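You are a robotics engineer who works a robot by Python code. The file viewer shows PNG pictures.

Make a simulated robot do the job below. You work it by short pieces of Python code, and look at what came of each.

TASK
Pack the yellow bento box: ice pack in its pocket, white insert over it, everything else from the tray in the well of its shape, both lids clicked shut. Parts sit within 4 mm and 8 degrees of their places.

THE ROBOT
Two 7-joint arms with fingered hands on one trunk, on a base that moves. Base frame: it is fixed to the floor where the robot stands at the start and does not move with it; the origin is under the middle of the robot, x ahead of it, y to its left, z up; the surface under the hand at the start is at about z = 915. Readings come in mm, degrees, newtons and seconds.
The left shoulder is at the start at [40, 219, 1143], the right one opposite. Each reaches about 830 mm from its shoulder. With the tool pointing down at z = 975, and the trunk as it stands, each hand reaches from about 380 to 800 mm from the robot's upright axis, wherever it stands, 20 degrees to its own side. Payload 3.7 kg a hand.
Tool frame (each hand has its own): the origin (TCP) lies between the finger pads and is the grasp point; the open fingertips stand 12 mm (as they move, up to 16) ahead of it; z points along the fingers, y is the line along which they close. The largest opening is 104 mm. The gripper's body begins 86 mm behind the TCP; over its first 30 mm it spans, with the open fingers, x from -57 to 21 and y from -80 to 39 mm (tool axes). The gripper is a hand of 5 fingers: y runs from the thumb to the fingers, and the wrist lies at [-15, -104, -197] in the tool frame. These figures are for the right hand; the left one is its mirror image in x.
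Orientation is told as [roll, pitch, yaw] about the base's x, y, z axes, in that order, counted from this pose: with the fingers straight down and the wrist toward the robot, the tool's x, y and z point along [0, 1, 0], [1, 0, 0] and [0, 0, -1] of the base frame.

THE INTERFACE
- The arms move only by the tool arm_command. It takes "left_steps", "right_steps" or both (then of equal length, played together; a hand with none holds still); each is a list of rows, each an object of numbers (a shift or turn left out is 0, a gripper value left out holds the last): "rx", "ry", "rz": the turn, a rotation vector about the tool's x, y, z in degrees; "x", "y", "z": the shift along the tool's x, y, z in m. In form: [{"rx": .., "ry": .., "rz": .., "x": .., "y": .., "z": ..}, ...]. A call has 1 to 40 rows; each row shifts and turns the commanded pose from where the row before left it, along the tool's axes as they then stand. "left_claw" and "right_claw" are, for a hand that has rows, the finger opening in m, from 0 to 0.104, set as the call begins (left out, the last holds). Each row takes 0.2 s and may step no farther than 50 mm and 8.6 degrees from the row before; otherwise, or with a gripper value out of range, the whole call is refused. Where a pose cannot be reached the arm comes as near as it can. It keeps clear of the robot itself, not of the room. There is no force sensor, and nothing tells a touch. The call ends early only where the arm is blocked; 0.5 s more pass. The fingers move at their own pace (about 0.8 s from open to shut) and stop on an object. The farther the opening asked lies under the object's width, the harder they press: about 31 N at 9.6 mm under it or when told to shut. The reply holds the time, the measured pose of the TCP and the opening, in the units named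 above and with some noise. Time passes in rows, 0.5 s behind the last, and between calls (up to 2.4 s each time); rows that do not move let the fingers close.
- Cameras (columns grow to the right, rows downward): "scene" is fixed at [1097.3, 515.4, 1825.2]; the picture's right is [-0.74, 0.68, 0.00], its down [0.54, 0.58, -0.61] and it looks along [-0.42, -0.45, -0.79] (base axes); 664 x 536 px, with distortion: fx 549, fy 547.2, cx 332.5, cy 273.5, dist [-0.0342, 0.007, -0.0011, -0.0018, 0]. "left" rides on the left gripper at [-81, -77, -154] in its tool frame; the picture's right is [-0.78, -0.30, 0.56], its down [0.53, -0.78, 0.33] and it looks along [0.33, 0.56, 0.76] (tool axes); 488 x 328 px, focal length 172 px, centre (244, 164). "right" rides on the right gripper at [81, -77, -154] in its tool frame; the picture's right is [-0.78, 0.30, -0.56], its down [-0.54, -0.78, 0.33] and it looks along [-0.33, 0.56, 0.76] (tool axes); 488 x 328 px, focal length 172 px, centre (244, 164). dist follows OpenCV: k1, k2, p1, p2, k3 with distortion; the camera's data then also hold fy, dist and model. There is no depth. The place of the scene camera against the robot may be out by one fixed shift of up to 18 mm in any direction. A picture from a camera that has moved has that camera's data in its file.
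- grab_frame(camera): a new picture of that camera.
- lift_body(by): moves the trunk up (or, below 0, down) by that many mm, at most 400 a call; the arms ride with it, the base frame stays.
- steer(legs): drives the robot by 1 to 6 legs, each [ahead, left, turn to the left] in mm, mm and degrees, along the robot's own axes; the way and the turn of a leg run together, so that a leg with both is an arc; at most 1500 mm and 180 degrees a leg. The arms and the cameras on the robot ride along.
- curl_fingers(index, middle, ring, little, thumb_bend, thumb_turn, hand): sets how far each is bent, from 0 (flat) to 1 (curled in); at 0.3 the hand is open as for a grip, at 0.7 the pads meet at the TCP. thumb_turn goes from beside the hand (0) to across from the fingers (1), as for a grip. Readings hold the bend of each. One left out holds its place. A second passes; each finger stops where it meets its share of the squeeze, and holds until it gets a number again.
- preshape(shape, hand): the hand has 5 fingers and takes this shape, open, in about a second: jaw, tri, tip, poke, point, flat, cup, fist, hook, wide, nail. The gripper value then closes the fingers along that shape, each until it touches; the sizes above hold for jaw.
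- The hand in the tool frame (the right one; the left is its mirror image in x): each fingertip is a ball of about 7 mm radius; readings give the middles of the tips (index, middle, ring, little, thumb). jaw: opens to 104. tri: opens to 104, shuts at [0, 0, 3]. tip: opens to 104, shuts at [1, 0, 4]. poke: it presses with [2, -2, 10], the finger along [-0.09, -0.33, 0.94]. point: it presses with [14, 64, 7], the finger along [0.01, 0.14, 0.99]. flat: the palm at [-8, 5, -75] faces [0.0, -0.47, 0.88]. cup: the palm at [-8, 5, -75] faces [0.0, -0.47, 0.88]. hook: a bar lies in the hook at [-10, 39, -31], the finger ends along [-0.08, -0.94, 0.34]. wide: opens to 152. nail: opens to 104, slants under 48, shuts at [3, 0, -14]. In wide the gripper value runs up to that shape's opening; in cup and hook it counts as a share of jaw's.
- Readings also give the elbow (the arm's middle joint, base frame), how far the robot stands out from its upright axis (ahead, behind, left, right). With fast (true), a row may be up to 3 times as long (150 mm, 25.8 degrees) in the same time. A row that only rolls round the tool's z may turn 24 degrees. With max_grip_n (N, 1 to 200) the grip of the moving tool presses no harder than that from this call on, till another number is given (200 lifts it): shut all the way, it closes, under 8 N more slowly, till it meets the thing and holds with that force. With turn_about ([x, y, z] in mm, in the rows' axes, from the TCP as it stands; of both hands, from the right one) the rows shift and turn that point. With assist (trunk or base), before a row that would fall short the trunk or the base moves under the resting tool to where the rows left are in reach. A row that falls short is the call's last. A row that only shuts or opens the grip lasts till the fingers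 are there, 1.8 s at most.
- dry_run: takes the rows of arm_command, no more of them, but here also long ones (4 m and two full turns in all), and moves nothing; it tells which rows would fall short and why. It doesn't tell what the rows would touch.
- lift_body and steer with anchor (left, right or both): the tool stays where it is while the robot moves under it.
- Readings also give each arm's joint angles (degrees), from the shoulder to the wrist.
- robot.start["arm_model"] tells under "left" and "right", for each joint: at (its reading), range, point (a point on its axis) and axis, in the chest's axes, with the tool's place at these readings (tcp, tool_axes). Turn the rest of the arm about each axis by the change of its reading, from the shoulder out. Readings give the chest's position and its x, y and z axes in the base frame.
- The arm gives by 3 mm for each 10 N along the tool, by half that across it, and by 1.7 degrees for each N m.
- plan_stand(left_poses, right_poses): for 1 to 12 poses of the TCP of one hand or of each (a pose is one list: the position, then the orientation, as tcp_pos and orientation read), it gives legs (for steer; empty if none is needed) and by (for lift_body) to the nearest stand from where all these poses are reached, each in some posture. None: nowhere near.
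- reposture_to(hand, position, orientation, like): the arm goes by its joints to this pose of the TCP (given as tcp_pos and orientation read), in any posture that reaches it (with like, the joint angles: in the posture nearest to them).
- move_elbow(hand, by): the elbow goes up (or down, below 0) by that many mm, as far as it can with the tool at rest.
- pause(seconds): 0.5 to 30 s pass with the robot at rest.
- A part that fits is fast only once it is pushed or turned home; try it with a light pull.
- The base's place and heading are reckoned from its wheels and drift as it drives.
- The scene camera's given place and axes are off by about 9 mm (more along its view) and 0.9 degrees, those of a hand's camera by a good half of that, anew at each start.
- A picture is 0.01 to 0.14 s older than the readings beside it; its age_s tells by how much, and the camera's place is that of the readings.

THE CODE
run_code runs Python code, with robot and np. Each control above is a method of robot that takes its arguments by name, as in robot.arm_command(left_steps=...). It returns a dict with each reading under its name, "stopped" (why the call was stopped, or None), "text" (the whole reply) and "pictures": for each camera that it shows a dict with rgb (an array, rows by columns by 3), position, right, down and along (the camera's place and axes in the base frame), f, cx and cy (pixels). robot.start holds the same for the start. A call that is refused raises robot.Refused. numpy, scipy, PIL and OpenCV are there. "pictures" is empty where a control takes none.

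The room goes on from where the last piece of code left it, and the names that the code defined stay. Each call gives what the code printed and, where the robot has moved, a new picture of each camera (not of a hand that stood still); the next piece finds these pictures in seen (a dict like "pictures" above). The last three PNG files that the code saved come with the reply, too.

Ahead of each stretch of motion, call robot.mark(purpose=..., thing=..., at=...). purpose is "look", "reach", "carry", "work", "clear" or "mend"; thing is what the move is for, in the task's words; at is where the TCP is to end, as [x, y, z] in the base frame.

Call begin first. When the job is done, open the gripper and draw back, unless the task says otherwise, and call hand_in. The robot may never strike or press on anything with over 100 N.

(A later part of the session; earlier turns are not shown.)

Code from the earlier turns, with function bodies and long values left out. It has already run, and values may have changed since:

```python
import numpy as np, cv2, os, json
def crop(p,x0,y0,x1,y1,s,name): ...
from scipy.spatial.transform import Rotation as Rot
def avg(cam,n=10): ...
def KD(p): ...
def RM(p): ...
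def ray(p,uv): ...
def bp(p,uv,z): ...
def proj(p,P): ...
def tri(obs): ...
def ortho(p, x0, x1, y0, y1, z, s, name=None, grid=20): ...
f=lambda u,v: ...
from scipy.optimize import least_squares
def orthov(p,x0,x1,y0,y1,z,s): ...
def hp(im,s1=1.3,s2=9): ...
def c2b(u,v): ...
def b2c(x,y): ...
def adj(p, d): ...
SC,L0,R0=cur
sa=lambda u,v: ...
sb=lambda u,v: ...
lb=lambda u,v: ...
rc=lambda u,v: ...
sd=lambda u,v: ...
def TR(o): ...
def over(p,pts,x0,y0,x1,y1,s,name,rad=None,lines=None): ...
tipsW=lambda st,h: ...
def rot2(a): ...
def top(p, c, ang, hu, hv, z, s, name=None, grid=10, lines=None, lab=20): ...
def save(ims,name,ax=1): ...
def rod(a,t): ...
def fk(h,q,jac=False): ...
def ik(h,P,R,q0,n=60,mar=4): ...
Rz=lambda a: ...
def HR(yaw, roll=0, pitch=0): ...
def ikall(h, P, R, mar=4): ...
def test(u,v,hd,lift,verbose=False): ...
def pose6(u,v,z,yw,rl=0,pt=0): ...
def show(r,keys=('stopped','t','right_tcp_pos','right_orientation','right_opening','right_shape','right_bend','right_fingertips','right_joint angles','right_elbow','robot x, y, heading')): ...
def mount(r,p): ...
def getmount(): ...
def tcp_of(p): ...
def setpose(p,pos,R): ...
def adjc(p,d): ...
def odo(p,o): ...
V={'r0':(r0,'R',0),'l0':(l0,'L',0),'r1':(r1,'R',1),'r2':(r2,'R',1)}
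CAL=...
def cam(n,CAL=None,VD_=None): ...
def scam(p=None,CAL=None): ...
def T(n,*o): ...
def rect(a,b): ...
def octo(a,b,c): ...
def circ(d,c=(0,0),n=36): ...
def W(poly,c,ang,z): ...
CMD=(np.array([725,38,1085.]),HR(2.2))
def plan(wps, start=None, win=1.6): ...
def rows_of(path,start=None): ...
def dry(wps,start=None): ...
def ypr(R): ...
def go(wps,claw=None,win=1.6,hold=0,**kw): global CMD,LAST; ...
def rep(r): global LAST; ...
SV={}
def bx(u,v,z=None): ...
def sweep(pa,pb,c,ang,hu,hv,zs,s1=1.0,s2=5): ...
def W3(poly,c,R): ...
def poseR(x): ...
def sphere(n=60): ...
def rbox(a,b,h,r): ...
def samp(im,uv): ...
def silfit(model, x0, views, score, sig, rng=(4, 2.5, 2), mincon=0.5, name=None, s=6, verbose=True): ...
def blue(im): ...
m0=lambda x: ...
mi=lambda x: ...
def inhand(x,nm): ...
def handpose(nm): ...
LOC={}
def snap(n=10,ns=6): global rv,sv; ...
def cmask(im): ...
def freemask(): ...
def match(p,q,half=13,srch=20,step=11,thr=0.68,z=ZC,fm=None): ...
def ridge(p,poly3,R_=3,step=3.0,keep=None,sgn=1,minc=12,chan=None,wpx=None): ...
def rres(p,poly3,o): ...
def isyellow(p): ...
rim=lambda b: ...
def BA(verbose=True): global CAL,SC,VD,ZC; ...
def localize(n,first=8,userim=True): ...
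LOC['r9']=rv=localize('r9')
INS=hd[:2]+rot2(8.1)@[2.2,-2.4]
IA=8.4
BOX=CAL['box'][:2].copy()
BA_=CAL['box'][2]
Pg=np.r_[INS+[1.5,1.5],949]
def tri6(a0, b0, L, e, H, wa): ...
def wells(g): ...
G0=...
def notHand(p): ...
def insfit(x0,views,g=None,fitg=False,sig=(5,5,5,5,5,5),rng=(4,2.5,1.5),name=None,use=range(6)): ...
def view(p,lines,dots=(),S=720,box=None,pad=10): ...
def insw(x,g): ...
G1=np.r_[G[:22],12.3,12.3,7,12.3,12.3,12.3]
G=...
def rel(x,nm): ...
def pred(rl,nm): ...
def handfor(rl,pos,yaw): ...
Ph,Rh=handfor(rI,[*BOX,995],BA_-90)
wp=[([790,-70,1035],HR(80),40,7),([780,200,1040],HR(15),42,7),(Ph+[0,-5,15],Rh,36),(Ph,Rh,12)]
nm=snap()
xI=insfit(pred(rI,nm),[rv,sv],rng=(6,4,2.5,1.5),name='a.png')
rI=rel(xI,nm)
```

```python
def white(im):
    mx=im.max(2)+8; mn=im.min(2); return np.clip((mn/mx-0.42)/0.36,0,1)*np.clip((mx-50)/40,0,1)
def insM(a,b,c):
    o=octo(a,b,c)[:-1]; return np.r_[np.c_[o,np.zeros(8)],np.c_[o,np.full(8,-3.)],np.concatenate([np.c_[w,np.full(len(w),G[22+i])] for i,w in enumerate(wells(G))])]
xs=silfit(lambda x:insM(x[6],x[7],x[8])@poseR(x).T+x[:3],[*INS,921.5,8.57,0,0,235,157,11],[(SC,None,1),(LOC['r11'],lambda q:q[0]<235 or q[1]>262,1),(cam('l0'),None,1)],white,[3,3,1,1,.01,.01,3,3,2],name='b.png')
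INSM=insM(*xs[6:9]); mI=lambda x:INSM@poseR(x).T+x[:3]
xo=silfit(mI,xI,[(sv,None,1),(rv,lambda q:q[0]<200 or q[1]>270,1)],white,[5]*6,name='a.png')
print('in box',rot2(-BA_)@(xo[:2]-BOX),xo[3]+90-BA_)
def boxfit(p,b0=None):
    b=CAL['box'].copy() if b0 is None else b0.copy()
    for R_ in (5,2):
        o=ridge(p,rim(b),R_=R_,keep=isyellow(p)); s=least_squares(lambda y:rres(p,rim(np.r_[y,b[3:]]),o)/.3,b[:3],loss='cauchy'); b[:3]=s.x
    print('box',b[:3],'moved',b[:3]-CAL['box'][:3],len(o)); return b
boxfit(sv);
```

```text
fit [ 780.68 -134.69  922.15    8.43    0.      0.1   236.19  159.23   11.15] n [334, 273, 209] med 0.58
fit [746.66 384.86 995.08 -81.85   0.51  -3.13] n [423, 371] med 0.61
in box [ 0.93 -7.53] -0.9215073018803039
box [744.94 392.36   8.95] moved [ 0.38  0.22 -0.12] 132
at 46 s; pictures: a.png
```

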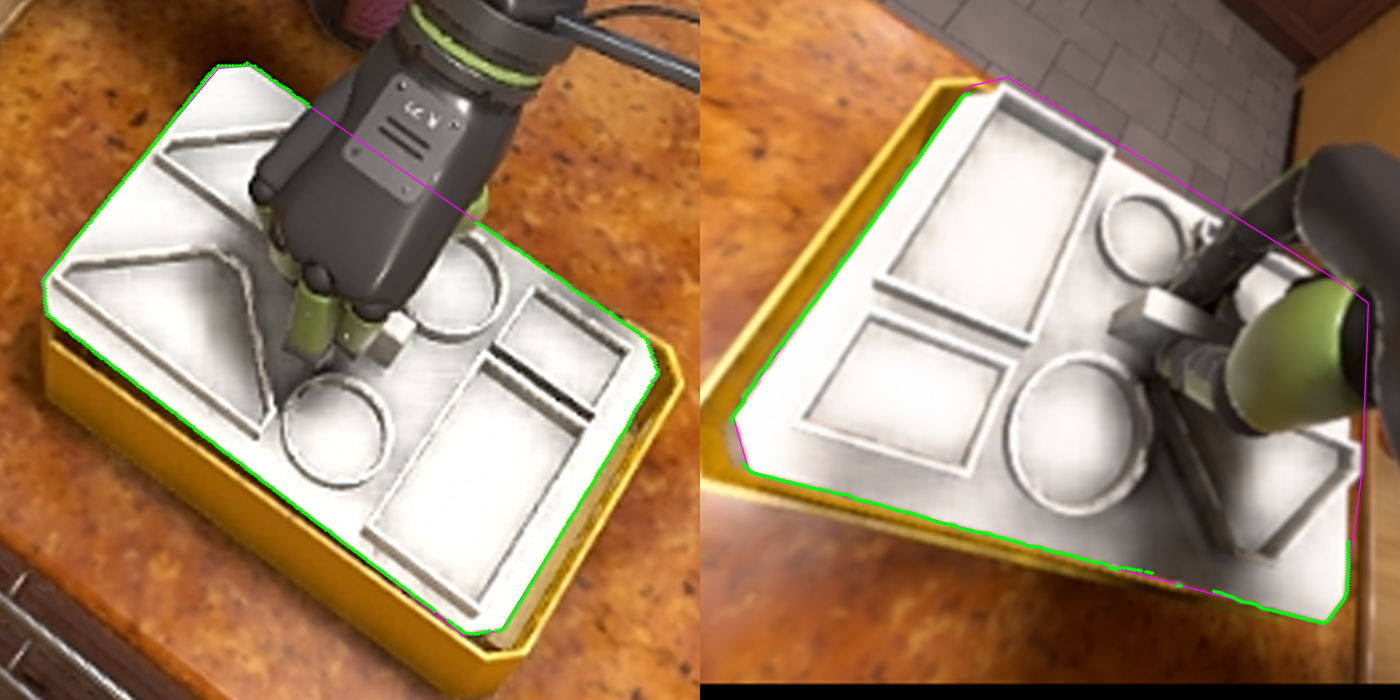

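```python
def corr(x,pos,yaw,cmd=None):
    P,R=cmd or CMD; D=Rz(yaw)@poseR(x).T
    return np.array(pos)+D@(P-x[:3]),D@R
xm=np.r_[bx(0.6,-7.4),994.5,-81.7,0,-3.2]
P1,R1=corr(xm,[*BOX,989.5],BA_-90); print(P1-CMD[0],ypr(R1))
go([(P1+[0,0,3],R1,8,3),(P1,R1,5)]); nm=snap()
def insboth(x0,name='a.png'):
    xo=silfit(mI,x0,[(sv,None,1),(rv,lambda q:q[0]<200 or q[1]>270,1)],white,[5]*6,name=name)
    print('  in box',rot2(-BA_)@(xo[:2]-BOX),xo[3]+90-BA_)
    xr=insfit(xo,[rv,sv],rng=(2.5,1.5)); print('  in box',rot2(-BA_)@(xr[:2]-BOX),xr[3]+90-BA_)
    return xo,xr
xo,xr=insboth(np.r_[BOX,989.5,BA_-90,0,0])
top(sv,BOX,BA_,95,135,985,4.5,'b.png');
```

```text
[-1.6   5.67 -4.69] [ 5.65 -2.77  0.63]
t 46.8 tcp [ 745.5  396.8 1016.3] err [ 1.07 -0.07 -1.29] ypr [ 5.5 -2.9  0.7] rot err [ 0.14 -0.05 -0.15] open 3.5
  q [65.8, 32.2, -42.7, 75.9, 20.5, -104.0, 72.2] elbow [627.3, 87.4, 1100.2] 
  bend [0.67, 0.7, 1.0, 1.0, 0.67, 1.0] tips [[8.3, 10.1, 5.6], [-10.1, 8.3, 3.5], [-26.0, -4.6, -66.3], [-37.1, -5.2, -70.3], [2.1, -11.9, 3.2]]
r15 tex 48 0.24 rim 73 0.21 d [ 0.74 -3.37  0.44 -0.32 -0.09 -0.19]
r15 tcp in map [ 748.2   397.27 1016.15] err [ 3.77  0.4  -1.44] rot [ 0.01  0.18 -0.01]
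fit [746.   398.45 990.92 -88.92   0.22   0.9 ] n [430, 344] med 0.59
  in box [2.42 6.01] -7.989607232664547
ins [746.1  399.46 990.51 -88.69  -0.66   0.94] n [125, 258] med 0.46
  in box [2.68 6.98] -7.756151956810633
at 47 s; pictures: scene, right, a.png, b.png
```

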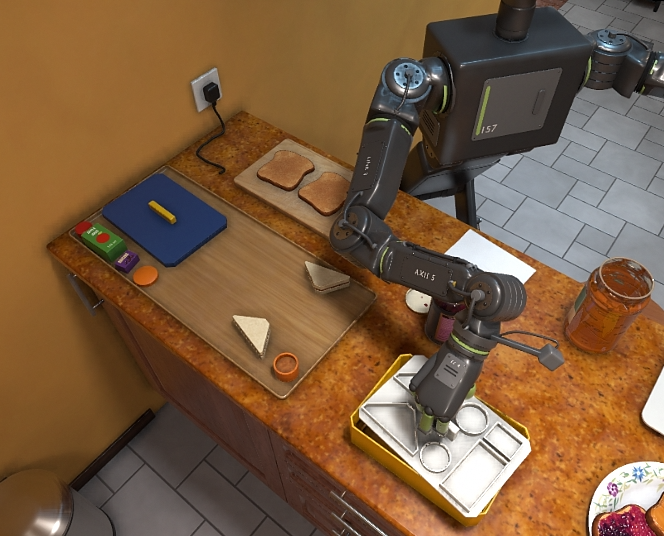

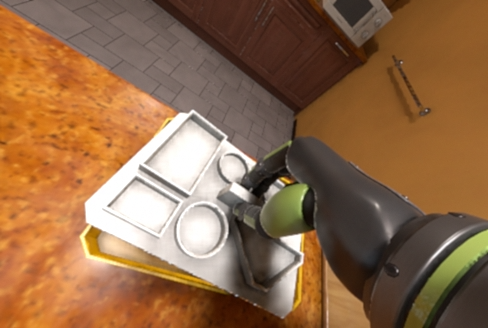

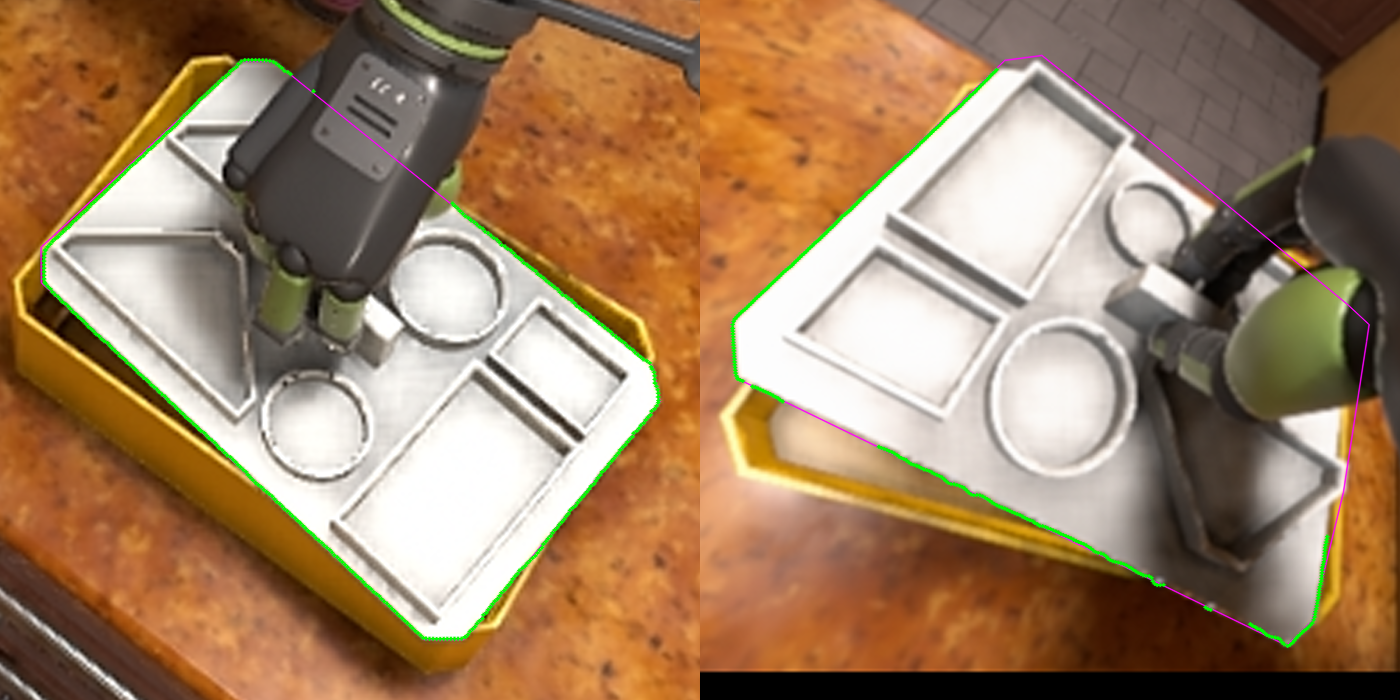

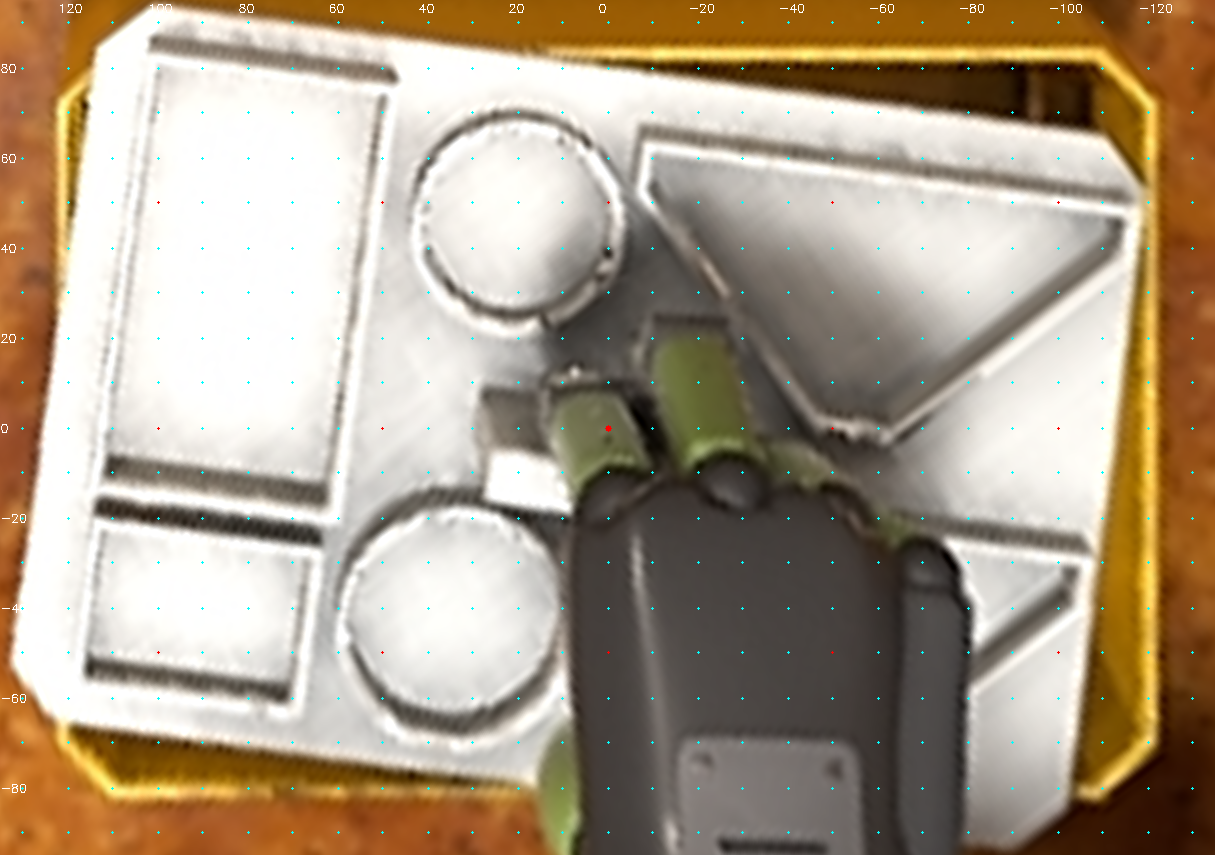

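```python
for k in range(2):
    r=robot.pause(seconds=0.5); rep(r); nm=snap(4,3)
    xo,xr=insboth(xo,name='a.png')
```

```text
t 47.3 tcp [ 746.5  395.4 1015. ] err [ 2.07 -1.47 -2.59] ypr [ 5.4 -2.9  0.7] rot err [ 0.14 -0.05 -0.25] open 2.9
  q [65.8, 32.2, -42.7, 75.9, 20.5, -104.0, 72.2] elbow [627.3, 87.4, 1100.2] 
  bend [0.68, 0.69, 1.0, 1.0, 0.67, 1.0] tips [[7.5, 9.3, 3.7], [-5.8, 8.3, 3.2], [-26.0, -4.6, -66.3], [-37.1, -5.2, -70.3], [2.1, -11.9, 3.2]]
r16 tex 43 0.19 rim 85 0.17 d [-0.01 -3.24  1.46 -0.37 -0.21 -0.24]
r16 tcp in map [ 748.66  396.34 1015.65] err [ 4.23 -0.53 -1.94] rot [-0.01  0.35 -0.12]
fit [745.98 398.43 991.47 -87.11  -0.09   3.21] n [428, 337] med 0.84
  in box [2.4  5.98] -6.176371835645973
ins [745.69 400.06 990.69 -86.78  -1.45   3.11] n [145, 247] med 0.52
  in box [2.36 7.64] -5.850523847083942
t 47.8 tcp [ 746.2  395.6 1015.1] err [ 1.77 -1.27 -2.49] ypr [ 5.5 -2.8  0.8] rot err [ 0.05 -0.16 -0.15] open 3.1
  q [65.8, 32.2, -42.7, 75.9, 20.5, -104.1, 72.2] elbow [627.3, 87.4, 1100.2] 
  bend [0.68, 0.69, 1.0, 1.0, 0.66, 1.0] tips [[11.5, 7.2, 5.2], [-7.1, 8.4, 3.1], [-26.0, -4.6, -66.3], [-37.1, -5.2, -70.3], [1.5, -12.0, 2.5]]
r17 tex 48 0.19 rim 89 0.2 d [ 0.19 -3.46  1.41 -0.38 -0.26 -0.27]
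r17 tcp in map [ 748.41  396.32 1015.85] err [ 3.97 -0.55 -1.74] rot [ 0.    0.44 -0.09]
fit [745.22 399.72 991.7  -80.72   0.47   4.24] n [424, 380] med 0.73
  in box [1.84 7.38] 0.20976213611903205
ins [745.   400.62 990.36 -80.58  -0.95   4.47] n [173, 288] med 0.7
  in box [1.78 8.3 ] 0.3461808225020846
at 48 s; pictures: scene, a.png
```

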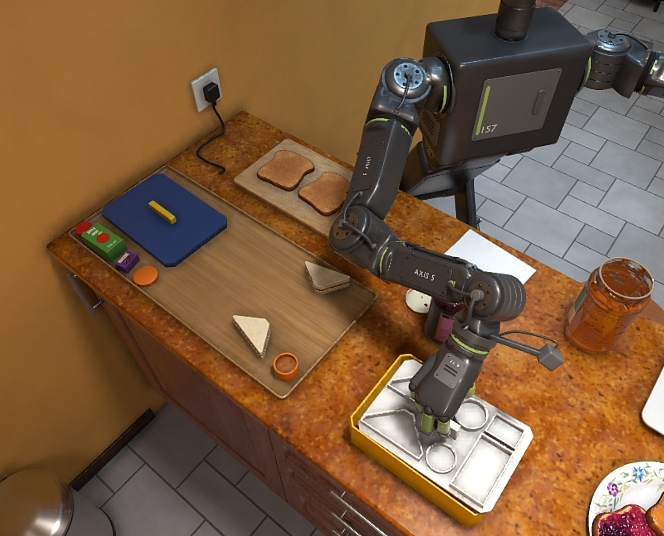

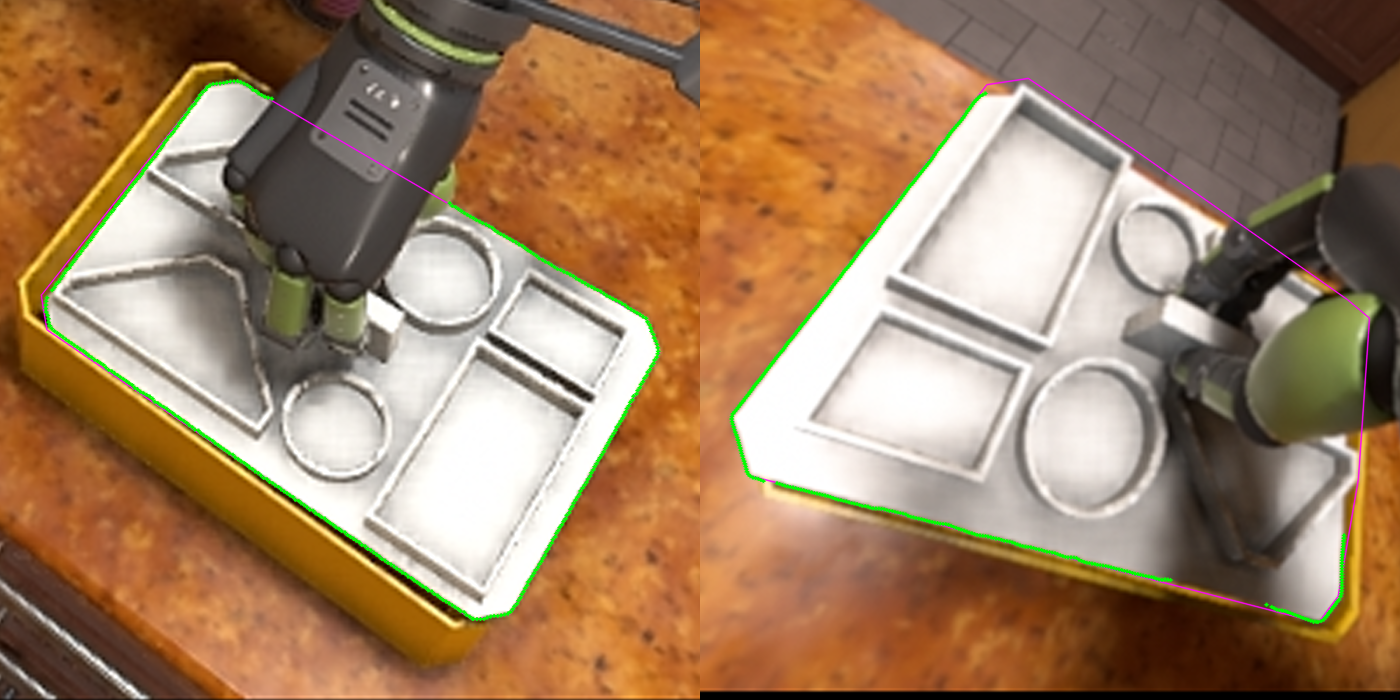

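```python
P1=CMD[0]+np.r_[rot2(BA_)@[-2,-6],4]; R1=HR(5.5,0,0.6)
go([(P1,R1,6,2.5)],claw=0,max_grip_n=10); nm=snap(4,3)
xo,xr=insboth(np.r_[BOX,995,BA_-90,0,1])
r=robot.pause(seconds=0.5); rep(r); nm=snap(4,3)
xo,xr=insboth(xo)
```

```text
t 49.0 tcp [ 744.   390.7 1020.8] err [ 0.6   0.07 -0.79] ypr [5.5 0.  0.6] rot err [-0.  0. -0.] open 5.6
  q [67.3, 31.6, -43.6, 74.9, 20.4, -106.6, 70.5] elbow [621.9, 91.1, 1104.7] 
  bend [0.68, 0.68, 1.0, 1.0, 0.66, 1.0] tips [[10.3, 8.8, 4.8], [-9.3, 10.0, 4.4], [-26.0, -4.6, -66.3], [-37.1, -5.2, -70.3], [-0.1, -13.9, 2.7]]
r18 tex 41 0.31 rim 15 0.79 d [-0.56 -0.63 -0.45  0.35  0.24 -0.07]
r18 tcp in map [ 744.59  391.43 1022.19] err [1.19 0.8  0.6 ] rot [-0.06 -0.39  0.19]
fit [741.77 392.48 994.52 -82.16  -1.49   0.68] n [430, 354] med 0.48
  in box [-2.7   0.77] -1.2320243734059275
ins [741.82 392.63 994.1  -82.    -2.73   0.81] n [218, 250] med 0.47
  in box [-2.63  0.91] -1.07371969954972
t 49.5 tcp [ 744.   390.9 1020.8] err [ 0.6   0.27 -0.79] ypr [5.5 0.  0.6] rot err [-0.  0. -0.] open 5.1
  q [67.3, 31.6, -43.6, 74.9, 20.4, -106.6, 70.5] elbow [621.9, 91.1, 1104.7] 
  bend [0.67, 0.68, 1.0, 1.0, 0.66, 1.0] tips [[8.9, 9.2, 5.8], [-9.9, 10.8, 3.8], [-26.0, -4.6, -66.3], [-37.1, -5.2, -70.3], [-0.1, -13.9, 2.7]]
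r19 tex 34 0.27 rim 34 0.5 d [ 0.7  -3.3   0.64 -0.14 -0.1  -0.35]
r19 tcp in map [ 745.97  391.79 1022.  ] err [2.57 1.16 0.41] rot [-0.14  0.26  0.26]
fit [742.76 391.52 996.51 -82.98  -1.83  -0.37] n [431, 382] med 0.5
  in box [-1.87 -0.33] -2.0505386383794573
ins [742.74 392.15 995.6  -82.78  -2.73  -0.2 ] n [154, 239] med 0.59
  in box [-1.79  0.3 ] -1.851683284401524
at 50 s; pictures: scene, right, a.png
```

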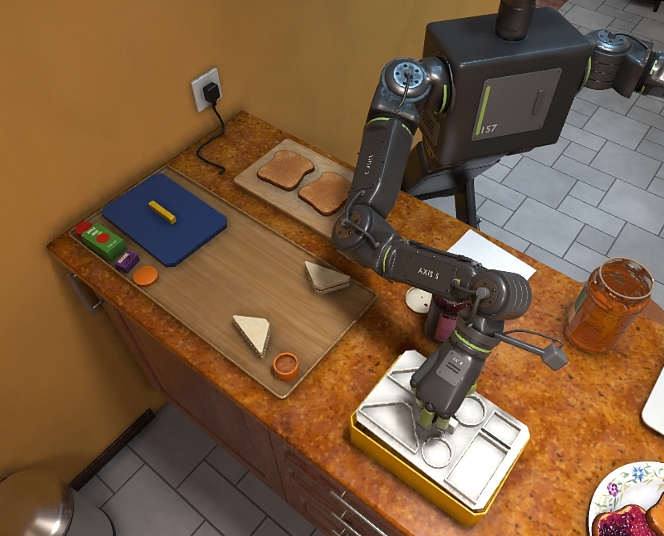

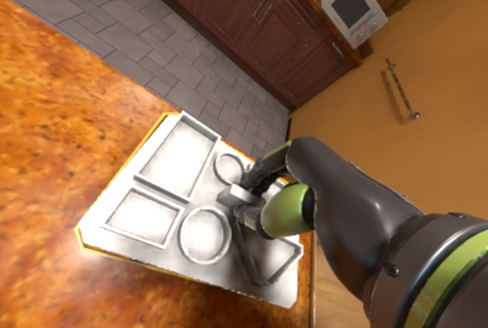

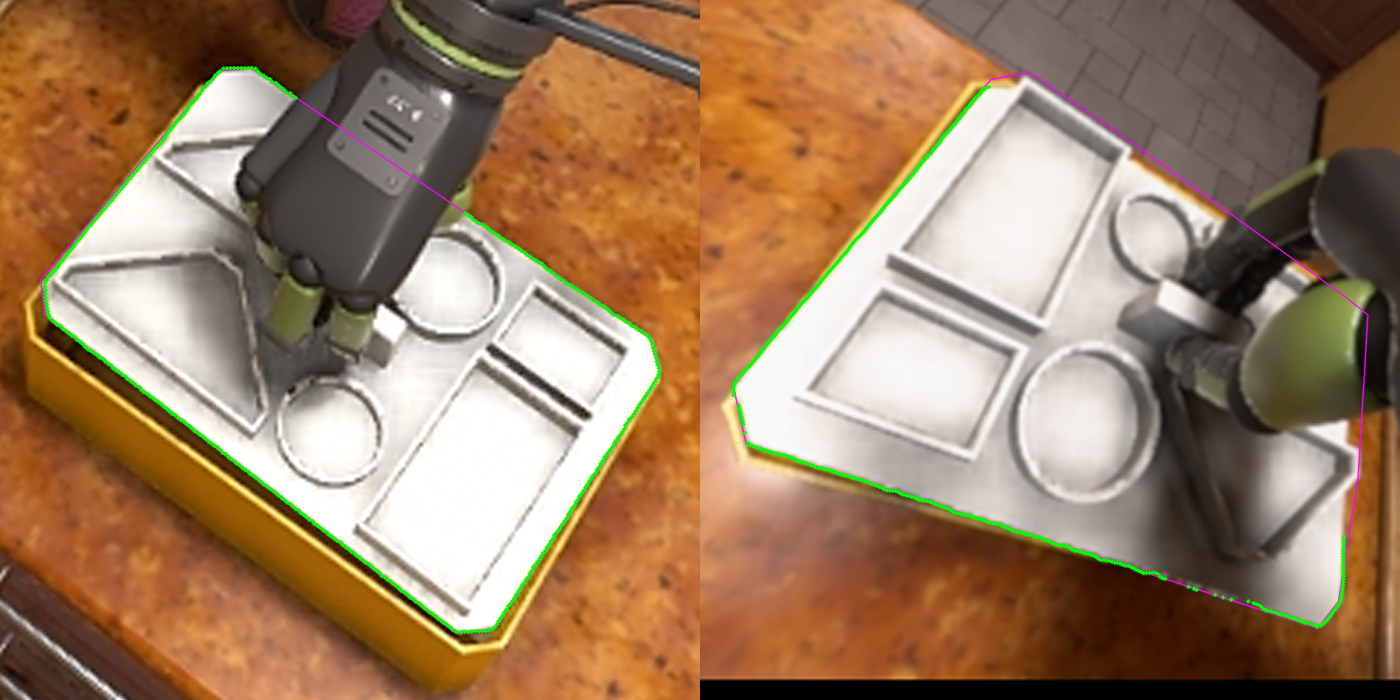

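```python
xm=np.r_[bx(-2.2,0.3),995.2,BA_-90-1.5,-2.0,0.2]
P1,R1=corr(xm,[*BOX,988],BA_-90); print(P1-CMD[0],ypr(R1))
go([(P1,R1,6,2),(P1+[0,0,-13],R1,4.5)],win=1); nm=snap(4,3)
xo,xr=insboth(np.r_[BOX,976,BA_-90,0,0]); boxfit(sv)
top(sv,BOX,BA_,95,135,980,4.5,'b.png');
```

```text
[ 1.33  0.02 -7.18] [7.   0.13 2.61]
t 51.2 tcp [ 745.9  390.3 1001.9] err [ 1.17 -0.36  0.49] ypr [6.9 0.2 2.5] rot err [-0.08  0.1  -0.1 ] open 4.8
  q [65.2, 33.0, -45.9, 76.6, 20.2, -103.6, 72.0] elbow [625.5, 81.2, 1094.9] 
  bend [0.67, 0.68, 1.0, 1.0, 0.67, 1.0] tips [[8.9, 9.2, 5.8], [-8.4, 10.6, 4.1], [-26.0, -4.6, -66.3], [-37.1, -5.2, -70.3], [-0.1, -13.9, 2.7]]
r20 tex 29 0.3 rim 177 0.13 d [ 0.09 -2.    1.99 -0.29 -0.06 -0.2 ]
r20 tcp in map [ 747.42  391.39 1000.11] err [ 2.69  0.74 -1.3 ] rot [-0.24  0.41 -0.1 ]
fit [745.05 390.68 977.29 -81.14   2.73  -0.24] n [415, 371] med 0.56
  in box [ 0.26 -1.52] -0.20912660409793915
ins [745.28 391.37 973.7  -80.9    0.49  -0.21] n [157, 298] med 0.47
  in box [ 0.59 -0.88] 0.029017129428090982
box [744.65 391.88   9.  ] moved [ 0.09 -0.27 -0.08] 164
at 51 s; pictures: scene, right, a.png, b.png
```

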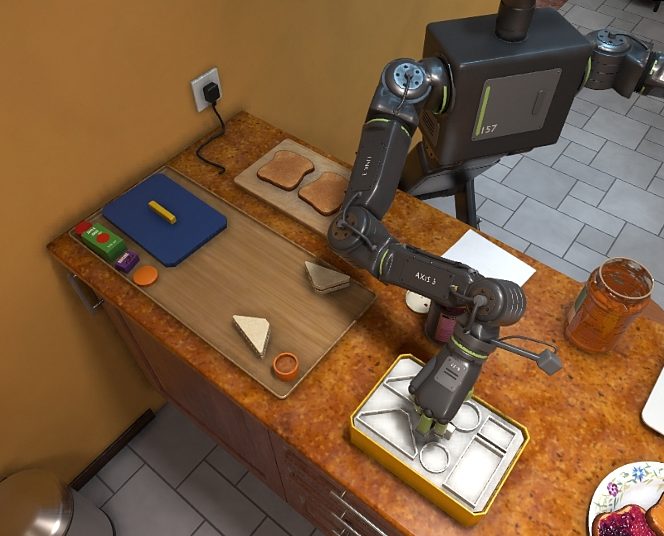

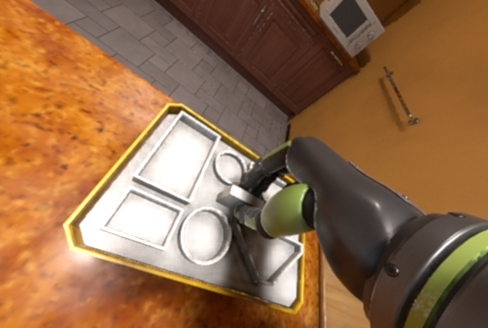

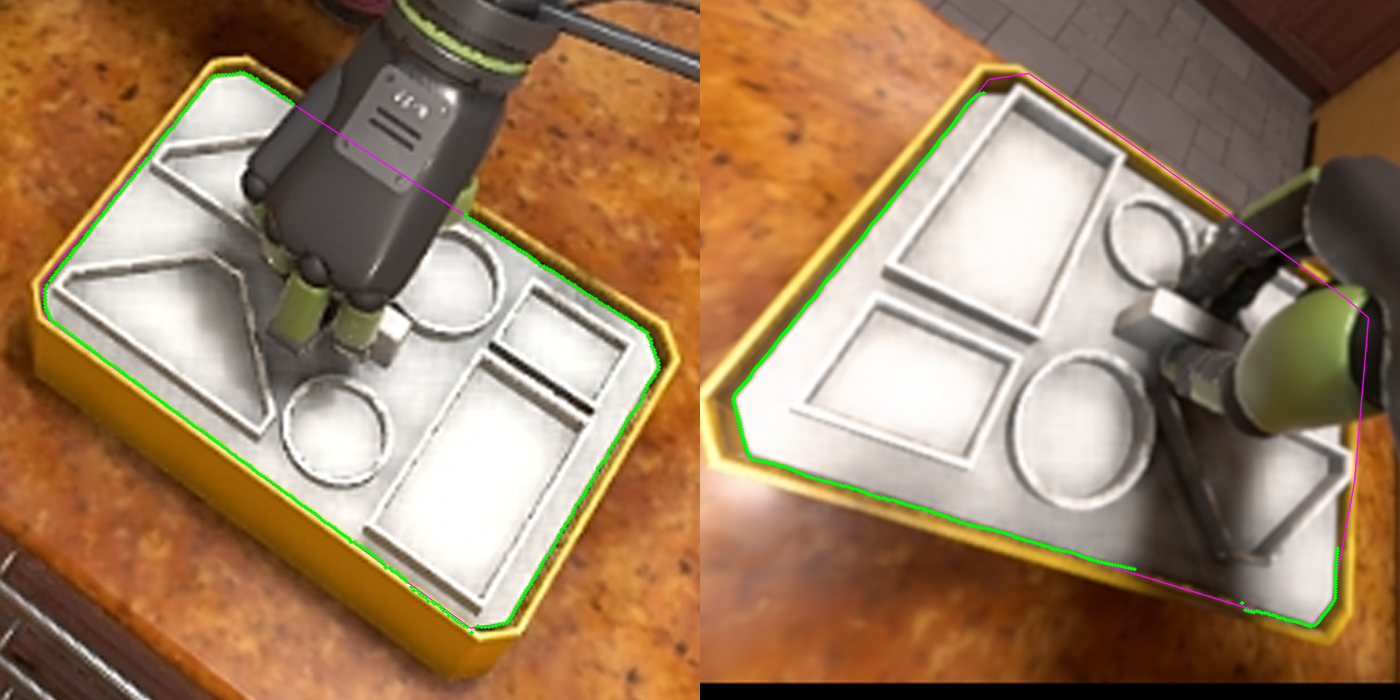

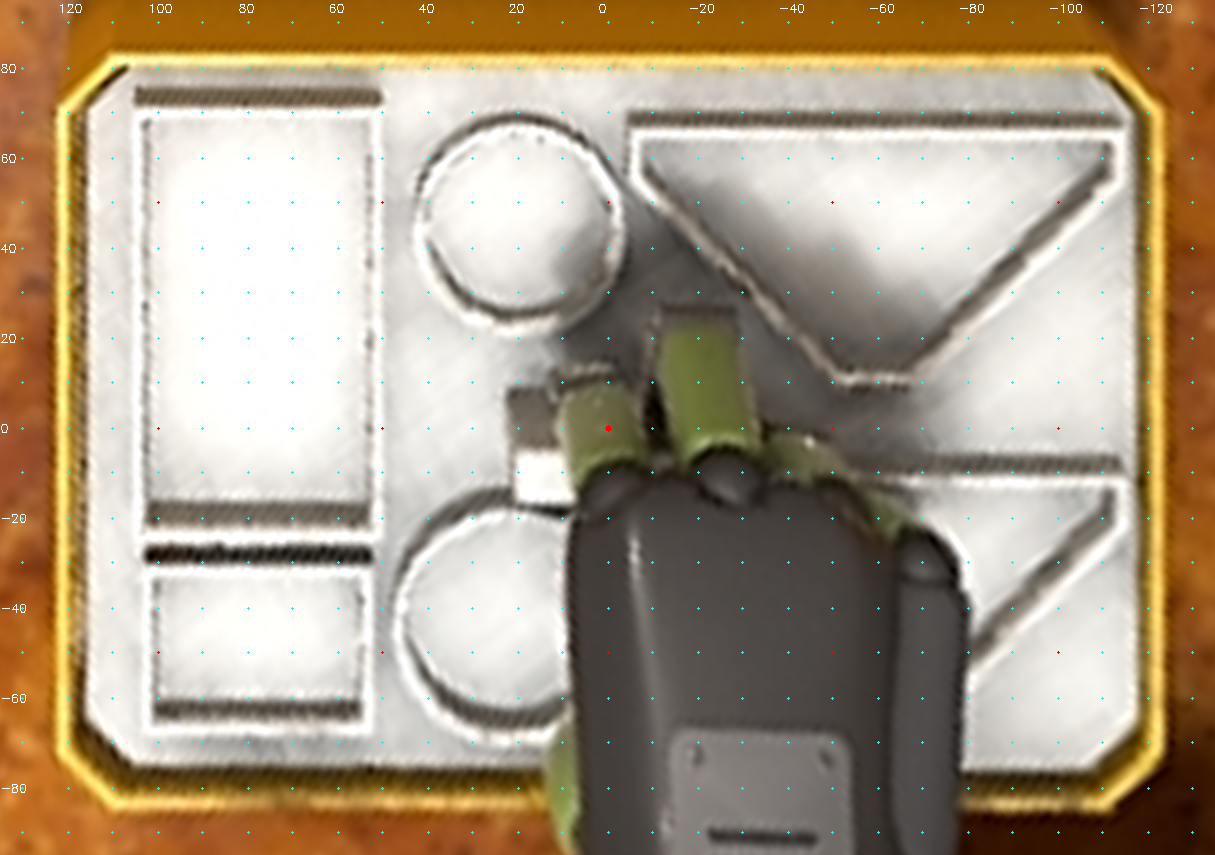

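```python
P1=CMD[0]+np.r_[rot2(BA_)@[-0.8,0.6],0]; R1=CMD[1]
go([(P1+[0,0,-28],R1,10),(P1+[0,0,-36.5],R1,5)],win=1); nm=snap(6,4)
xr=insfit(np.r_[BOX,939,BA_-90,0,0],[rv,sv],rng=(4,2.5,1.5),name='a.png'); print('  in box',rot2(-BA_)@(xr[:2]-BOX),xr[3]+90-BA_); boxfit(sv);
```

```text
t 52.7 tcp [745.1 390.4 969.7] err [ 1.25 -0.72  4.79] ypr [6.8 0.  2.7] rot err [ 0.14 -0.08 -0.19] open 6.3
  q [61.8, 32.8, -46.1, 76.0, 18.7, -100.3, 73.7] elbow [619.5, 79.1, 1079.5] 
  bend [0.69, 0.69, 1.0, 1.0, 0.66, 1.0] tips [[8.9, 8.5, 3.6], [-8.9, 8.8, 2.0], [-26.0, -4.6, -66.3], [-37.1, -5.2, -70.3], [-0.6, -13.4, 3.0]]
r21 tex 15 0.31 rim 152 0.16 d [ 0.75 -2.65  1.43 -0.24  0.07 -0.1 ]
r21 tcp in map [746.73 391.2  969.84] err [2.88 0.08 4.93] rot [ 0.04  0.07 -0.22]
ins [745.58 391.21 942.3  -81.08   3.08  -0.33] n [241, 273] med 0.58
  in box [ 0.86 -1.08] -0.15145771427298627
box [744.9  391.94   8.88] moved [ 0.34 -0.2  -0.19] 217
at 53 s; pictures: scene, right, a.png
```

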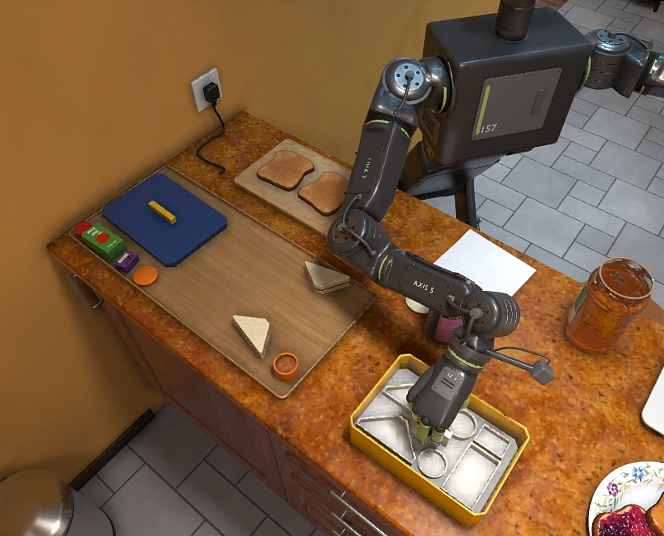

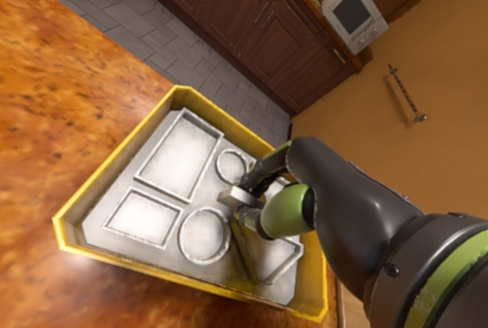

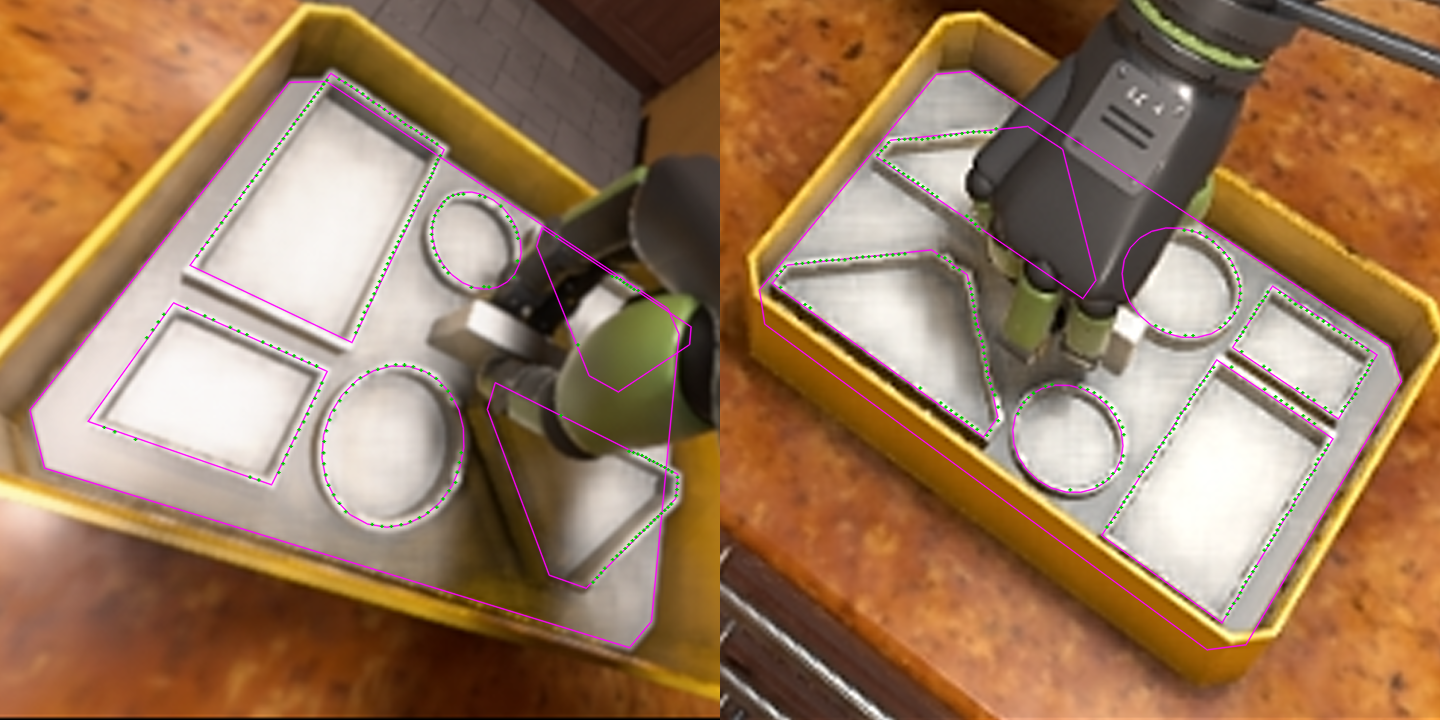

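```python
def toolplane(nm,x,s=4.5,p=None):
    P,R=tcp_of(V[nm][0]); q=adjc(V[nm][0],CAL['R']) if p is None else p
    if p is not None: P,R=handpose(nm)
    ys=np.arange(-80,90,1/s); zs=np.arange(-90,25,1/s); Z,Y=np.meshgrid(zs,ys,indexing='ij')
    uv=proj(q,P+np.c_[np.full(Y.size,x),Y.ravel(),Z.ravel()]@R.T).reshape(Y.shape+(2,)).astype(np.float32)
    im=cv2.remap(q['rgb'],uv[...,0],uv[...,1],cv2.INTER_CUBIC); im=(255*(im/255.)**0.65).astype(np.uint8)
    for y in range(-80,90,10):
        for z in range(-90,25,10): cv2.circle(im,(int((y+80)*s),int((z+90)*s)),1 if (y or z) else 3,(0,255,255) if (y%50 or z%50) else (255,0,0),-1)
        if y%20==0: cv2.putText(im,str(y),(int((y+80)*s)-8,12),0,.4,(255,255,255))
    for z in range(-80,25,20): cv2.putText(im,str(z),(0,int((z+90)*s)+4),0,.4,(255,255,255))
    return im
save([np.concatenate([toolplane(a,8),toolplane(b,8)],1) for a,b in (('r1','r6'),('r9','r21'))],'a.png',0)
save([toolplane('r6',-10,p=SV['r6']),toolplane('r8',-10,p=SV['r8'])],'b.png',1)
```

```text
at 53 s; pictures: a.png, b.png
```

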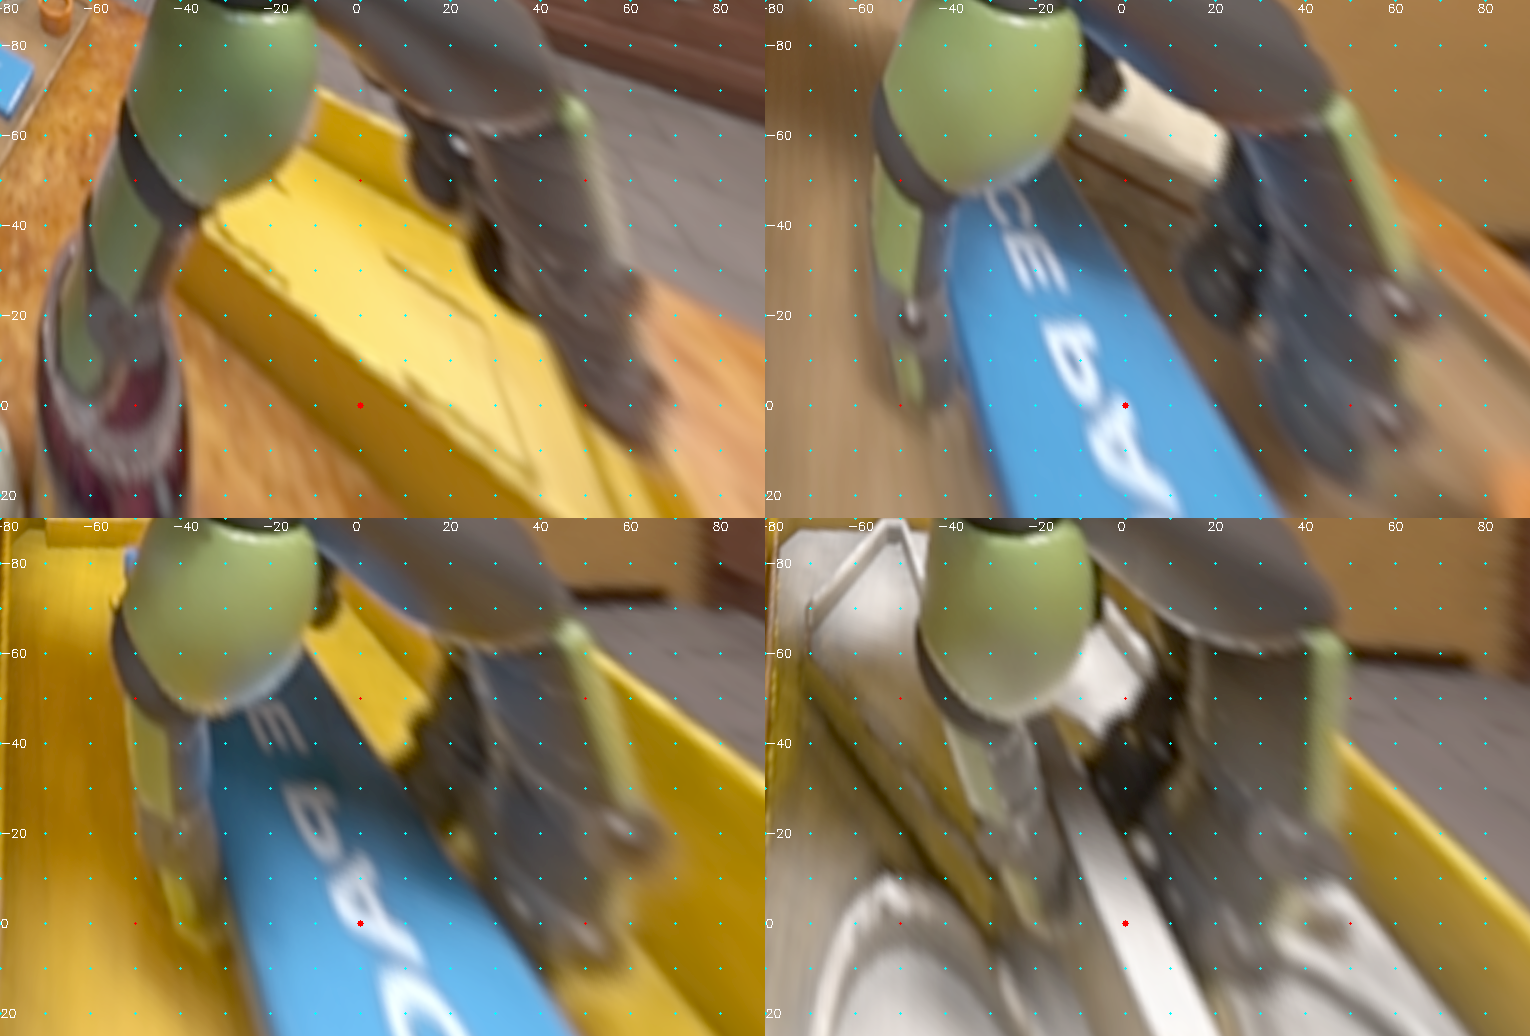

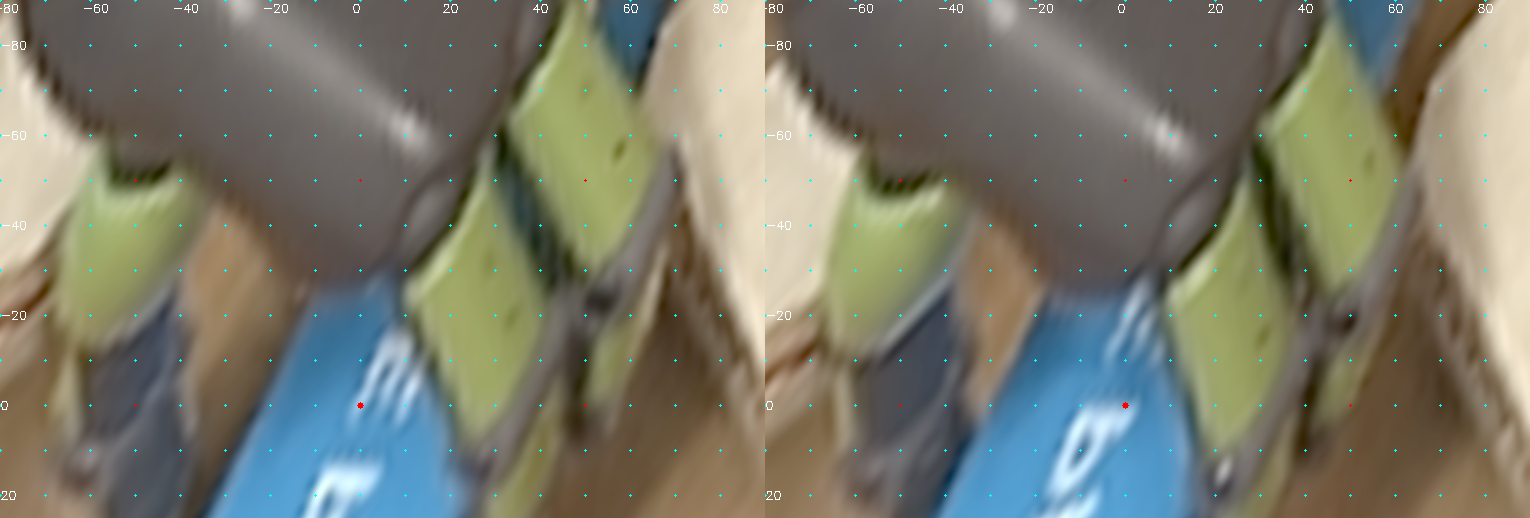

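```python
def cyl(d,h,n=48):
    c=circ(d,n=n)[:-1]; return np.r_[np.c_[c,np.zeros(n)],np.c_[c,np.full(n,h)]]
def orange(im):
    r,g_,b=im[...,0]+6,im[...,1],im[...,2]
    return np.clip((0.60-g_/r)/0.17,0,1)
Sx=SV['r21']
xc=silfit(lambda x:cyl(x[3],x[4])+x[:3],[839,121,918.5,42,31],[(Sx,None,1),(cam('r3'),None,1),(cam('r6'),None,1),(cam('r2'),None,1)][:2]+[(cam('r6'),None,1)],orange,[5,5,.05,3,3],name='a.png')
save([top(p,xc[:2],0,35,35,949.5,6,lines=[circ(42)]) for p in (Sx,cam('r3'),cam('r6'))],'b.png')
```

```text
fit [838.79 122.25 918.51  41.33  28.66] n [63, 89, 103] med 0.69
at 53 s; pictures: b.png
```

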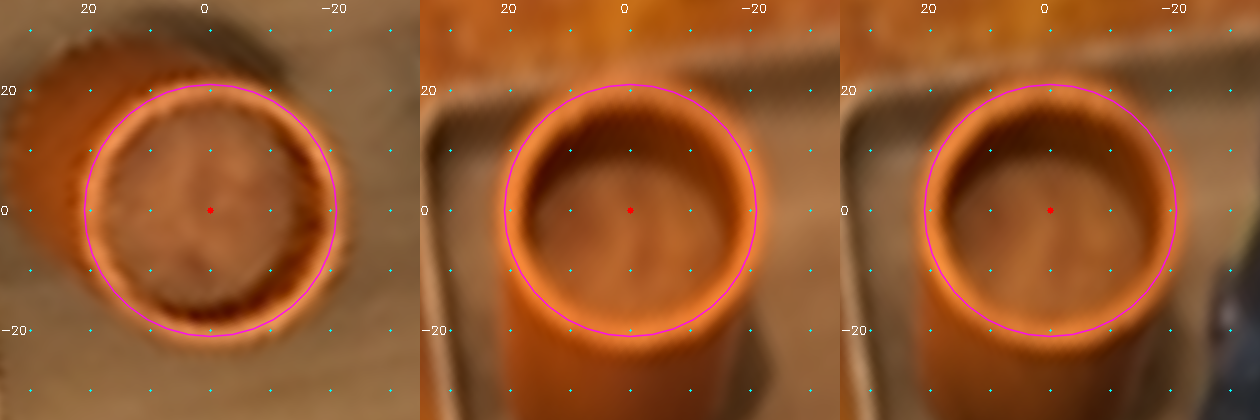

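```python
CUP=np.array([838.6,121.8]); P0=CMD[0].copy()
robot.mark(purpose='clear',thing='white insert',at=[P0[0],P0[1],1010])
go([([P0[0],P0[1],968],HR(7,0,0.5),4,2)],claw=40,win=1)
robot.mark(purpose='reach',thing='sauce cup',at=[*CUP,943.5])
wp=[([P0[0],P0[1],1012],HR(10),32),([*(CUP+[-8,30]),1012],HR(72),44),([*CUP,975],HR(75),25)]
go(wp,claw=60); nm=snap()
xr=insfit(np.r_[BOX,939,BA_-90,0,0],[sv],rng=(4,2.5,1.5),sig=(5,5,.01,5,.01,.01)); print('  in box',rot2(-BA_)@(xr[:2]-BOX),xr[3]+90-BA_); boxfit(sv)
over(rv,tipsW(LAST,'right'),120,80,340,300,4.5,'a.png',7,lines=[W(circ(44),CUP,0,949.5)]);
top(sv,BOX,BA_,95,135,951,4.5,'b.png');
```

```text
t 53.8 tcp [744.9 390.7 967.2] err [ 1.05 -0.42 -0.8 ] ypr [6.8 0.2 0.7] rot err [-0.17 -0.22 -0.2 ] open 41.7
  q [62.0, 32.4, -45.4, 74.7, 20.1, -100.5, 72.8] elbow [617.7, 78.6, 1078.8] 
  bend [0.54, 0.55, 0.98, 0.99, 0.55, 1.0] tips [[8.5, 27.7, 3.9], [-9.3, 26.5, 2.8], [-24.9, -7.0, -60.0], [-36.8, -8.5, -65.1], [0.0, -33.7, 3.1]]
t 57.6 tcp [839.  122.4 974.3] err [ 0.4  0.6 -0.7] ypr [74.9 -0.1 -0. ] rot err [ 0.03  0.1  -0.1 ] open 58.8
  q [22.1, 97.0, -34.3, 87.6, 113.7, -44.0, -27.6] elbow [647.4, -209.9, 1231.6] 
  bend [0.47, 0.47, 0.95, 0.96, 0.47, 1.0] tips [[9.6, 36.3, 3.6], [-7.8, 37.6, 4.1], [-24.6, -7.3, -54.6], [-36.5, -8.0, -61.8], [0.1, -37.7, 3.3]]
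r22 tex 163 0.13 rim 98 0.14 d [-0.72  1.05 -1.62 -0.04 -0.11 -0.08]
r22 tcp in map [839.56 120.42 975.06] err [ 0.96 -1.38  0.06] rot [-0.21  0.11 -0.06]
ins [742.02 390.62 939.   -81.09   0.    -0.  ] n [276] med 0.41
  in box [-2.75 -1.11] -0.1584902031167772
box [744.65 391.83   8.93] moved [ 0.1  -0.31 -0.14] 244
at 58 s; pictures: scene, right, a.png, b.png
```

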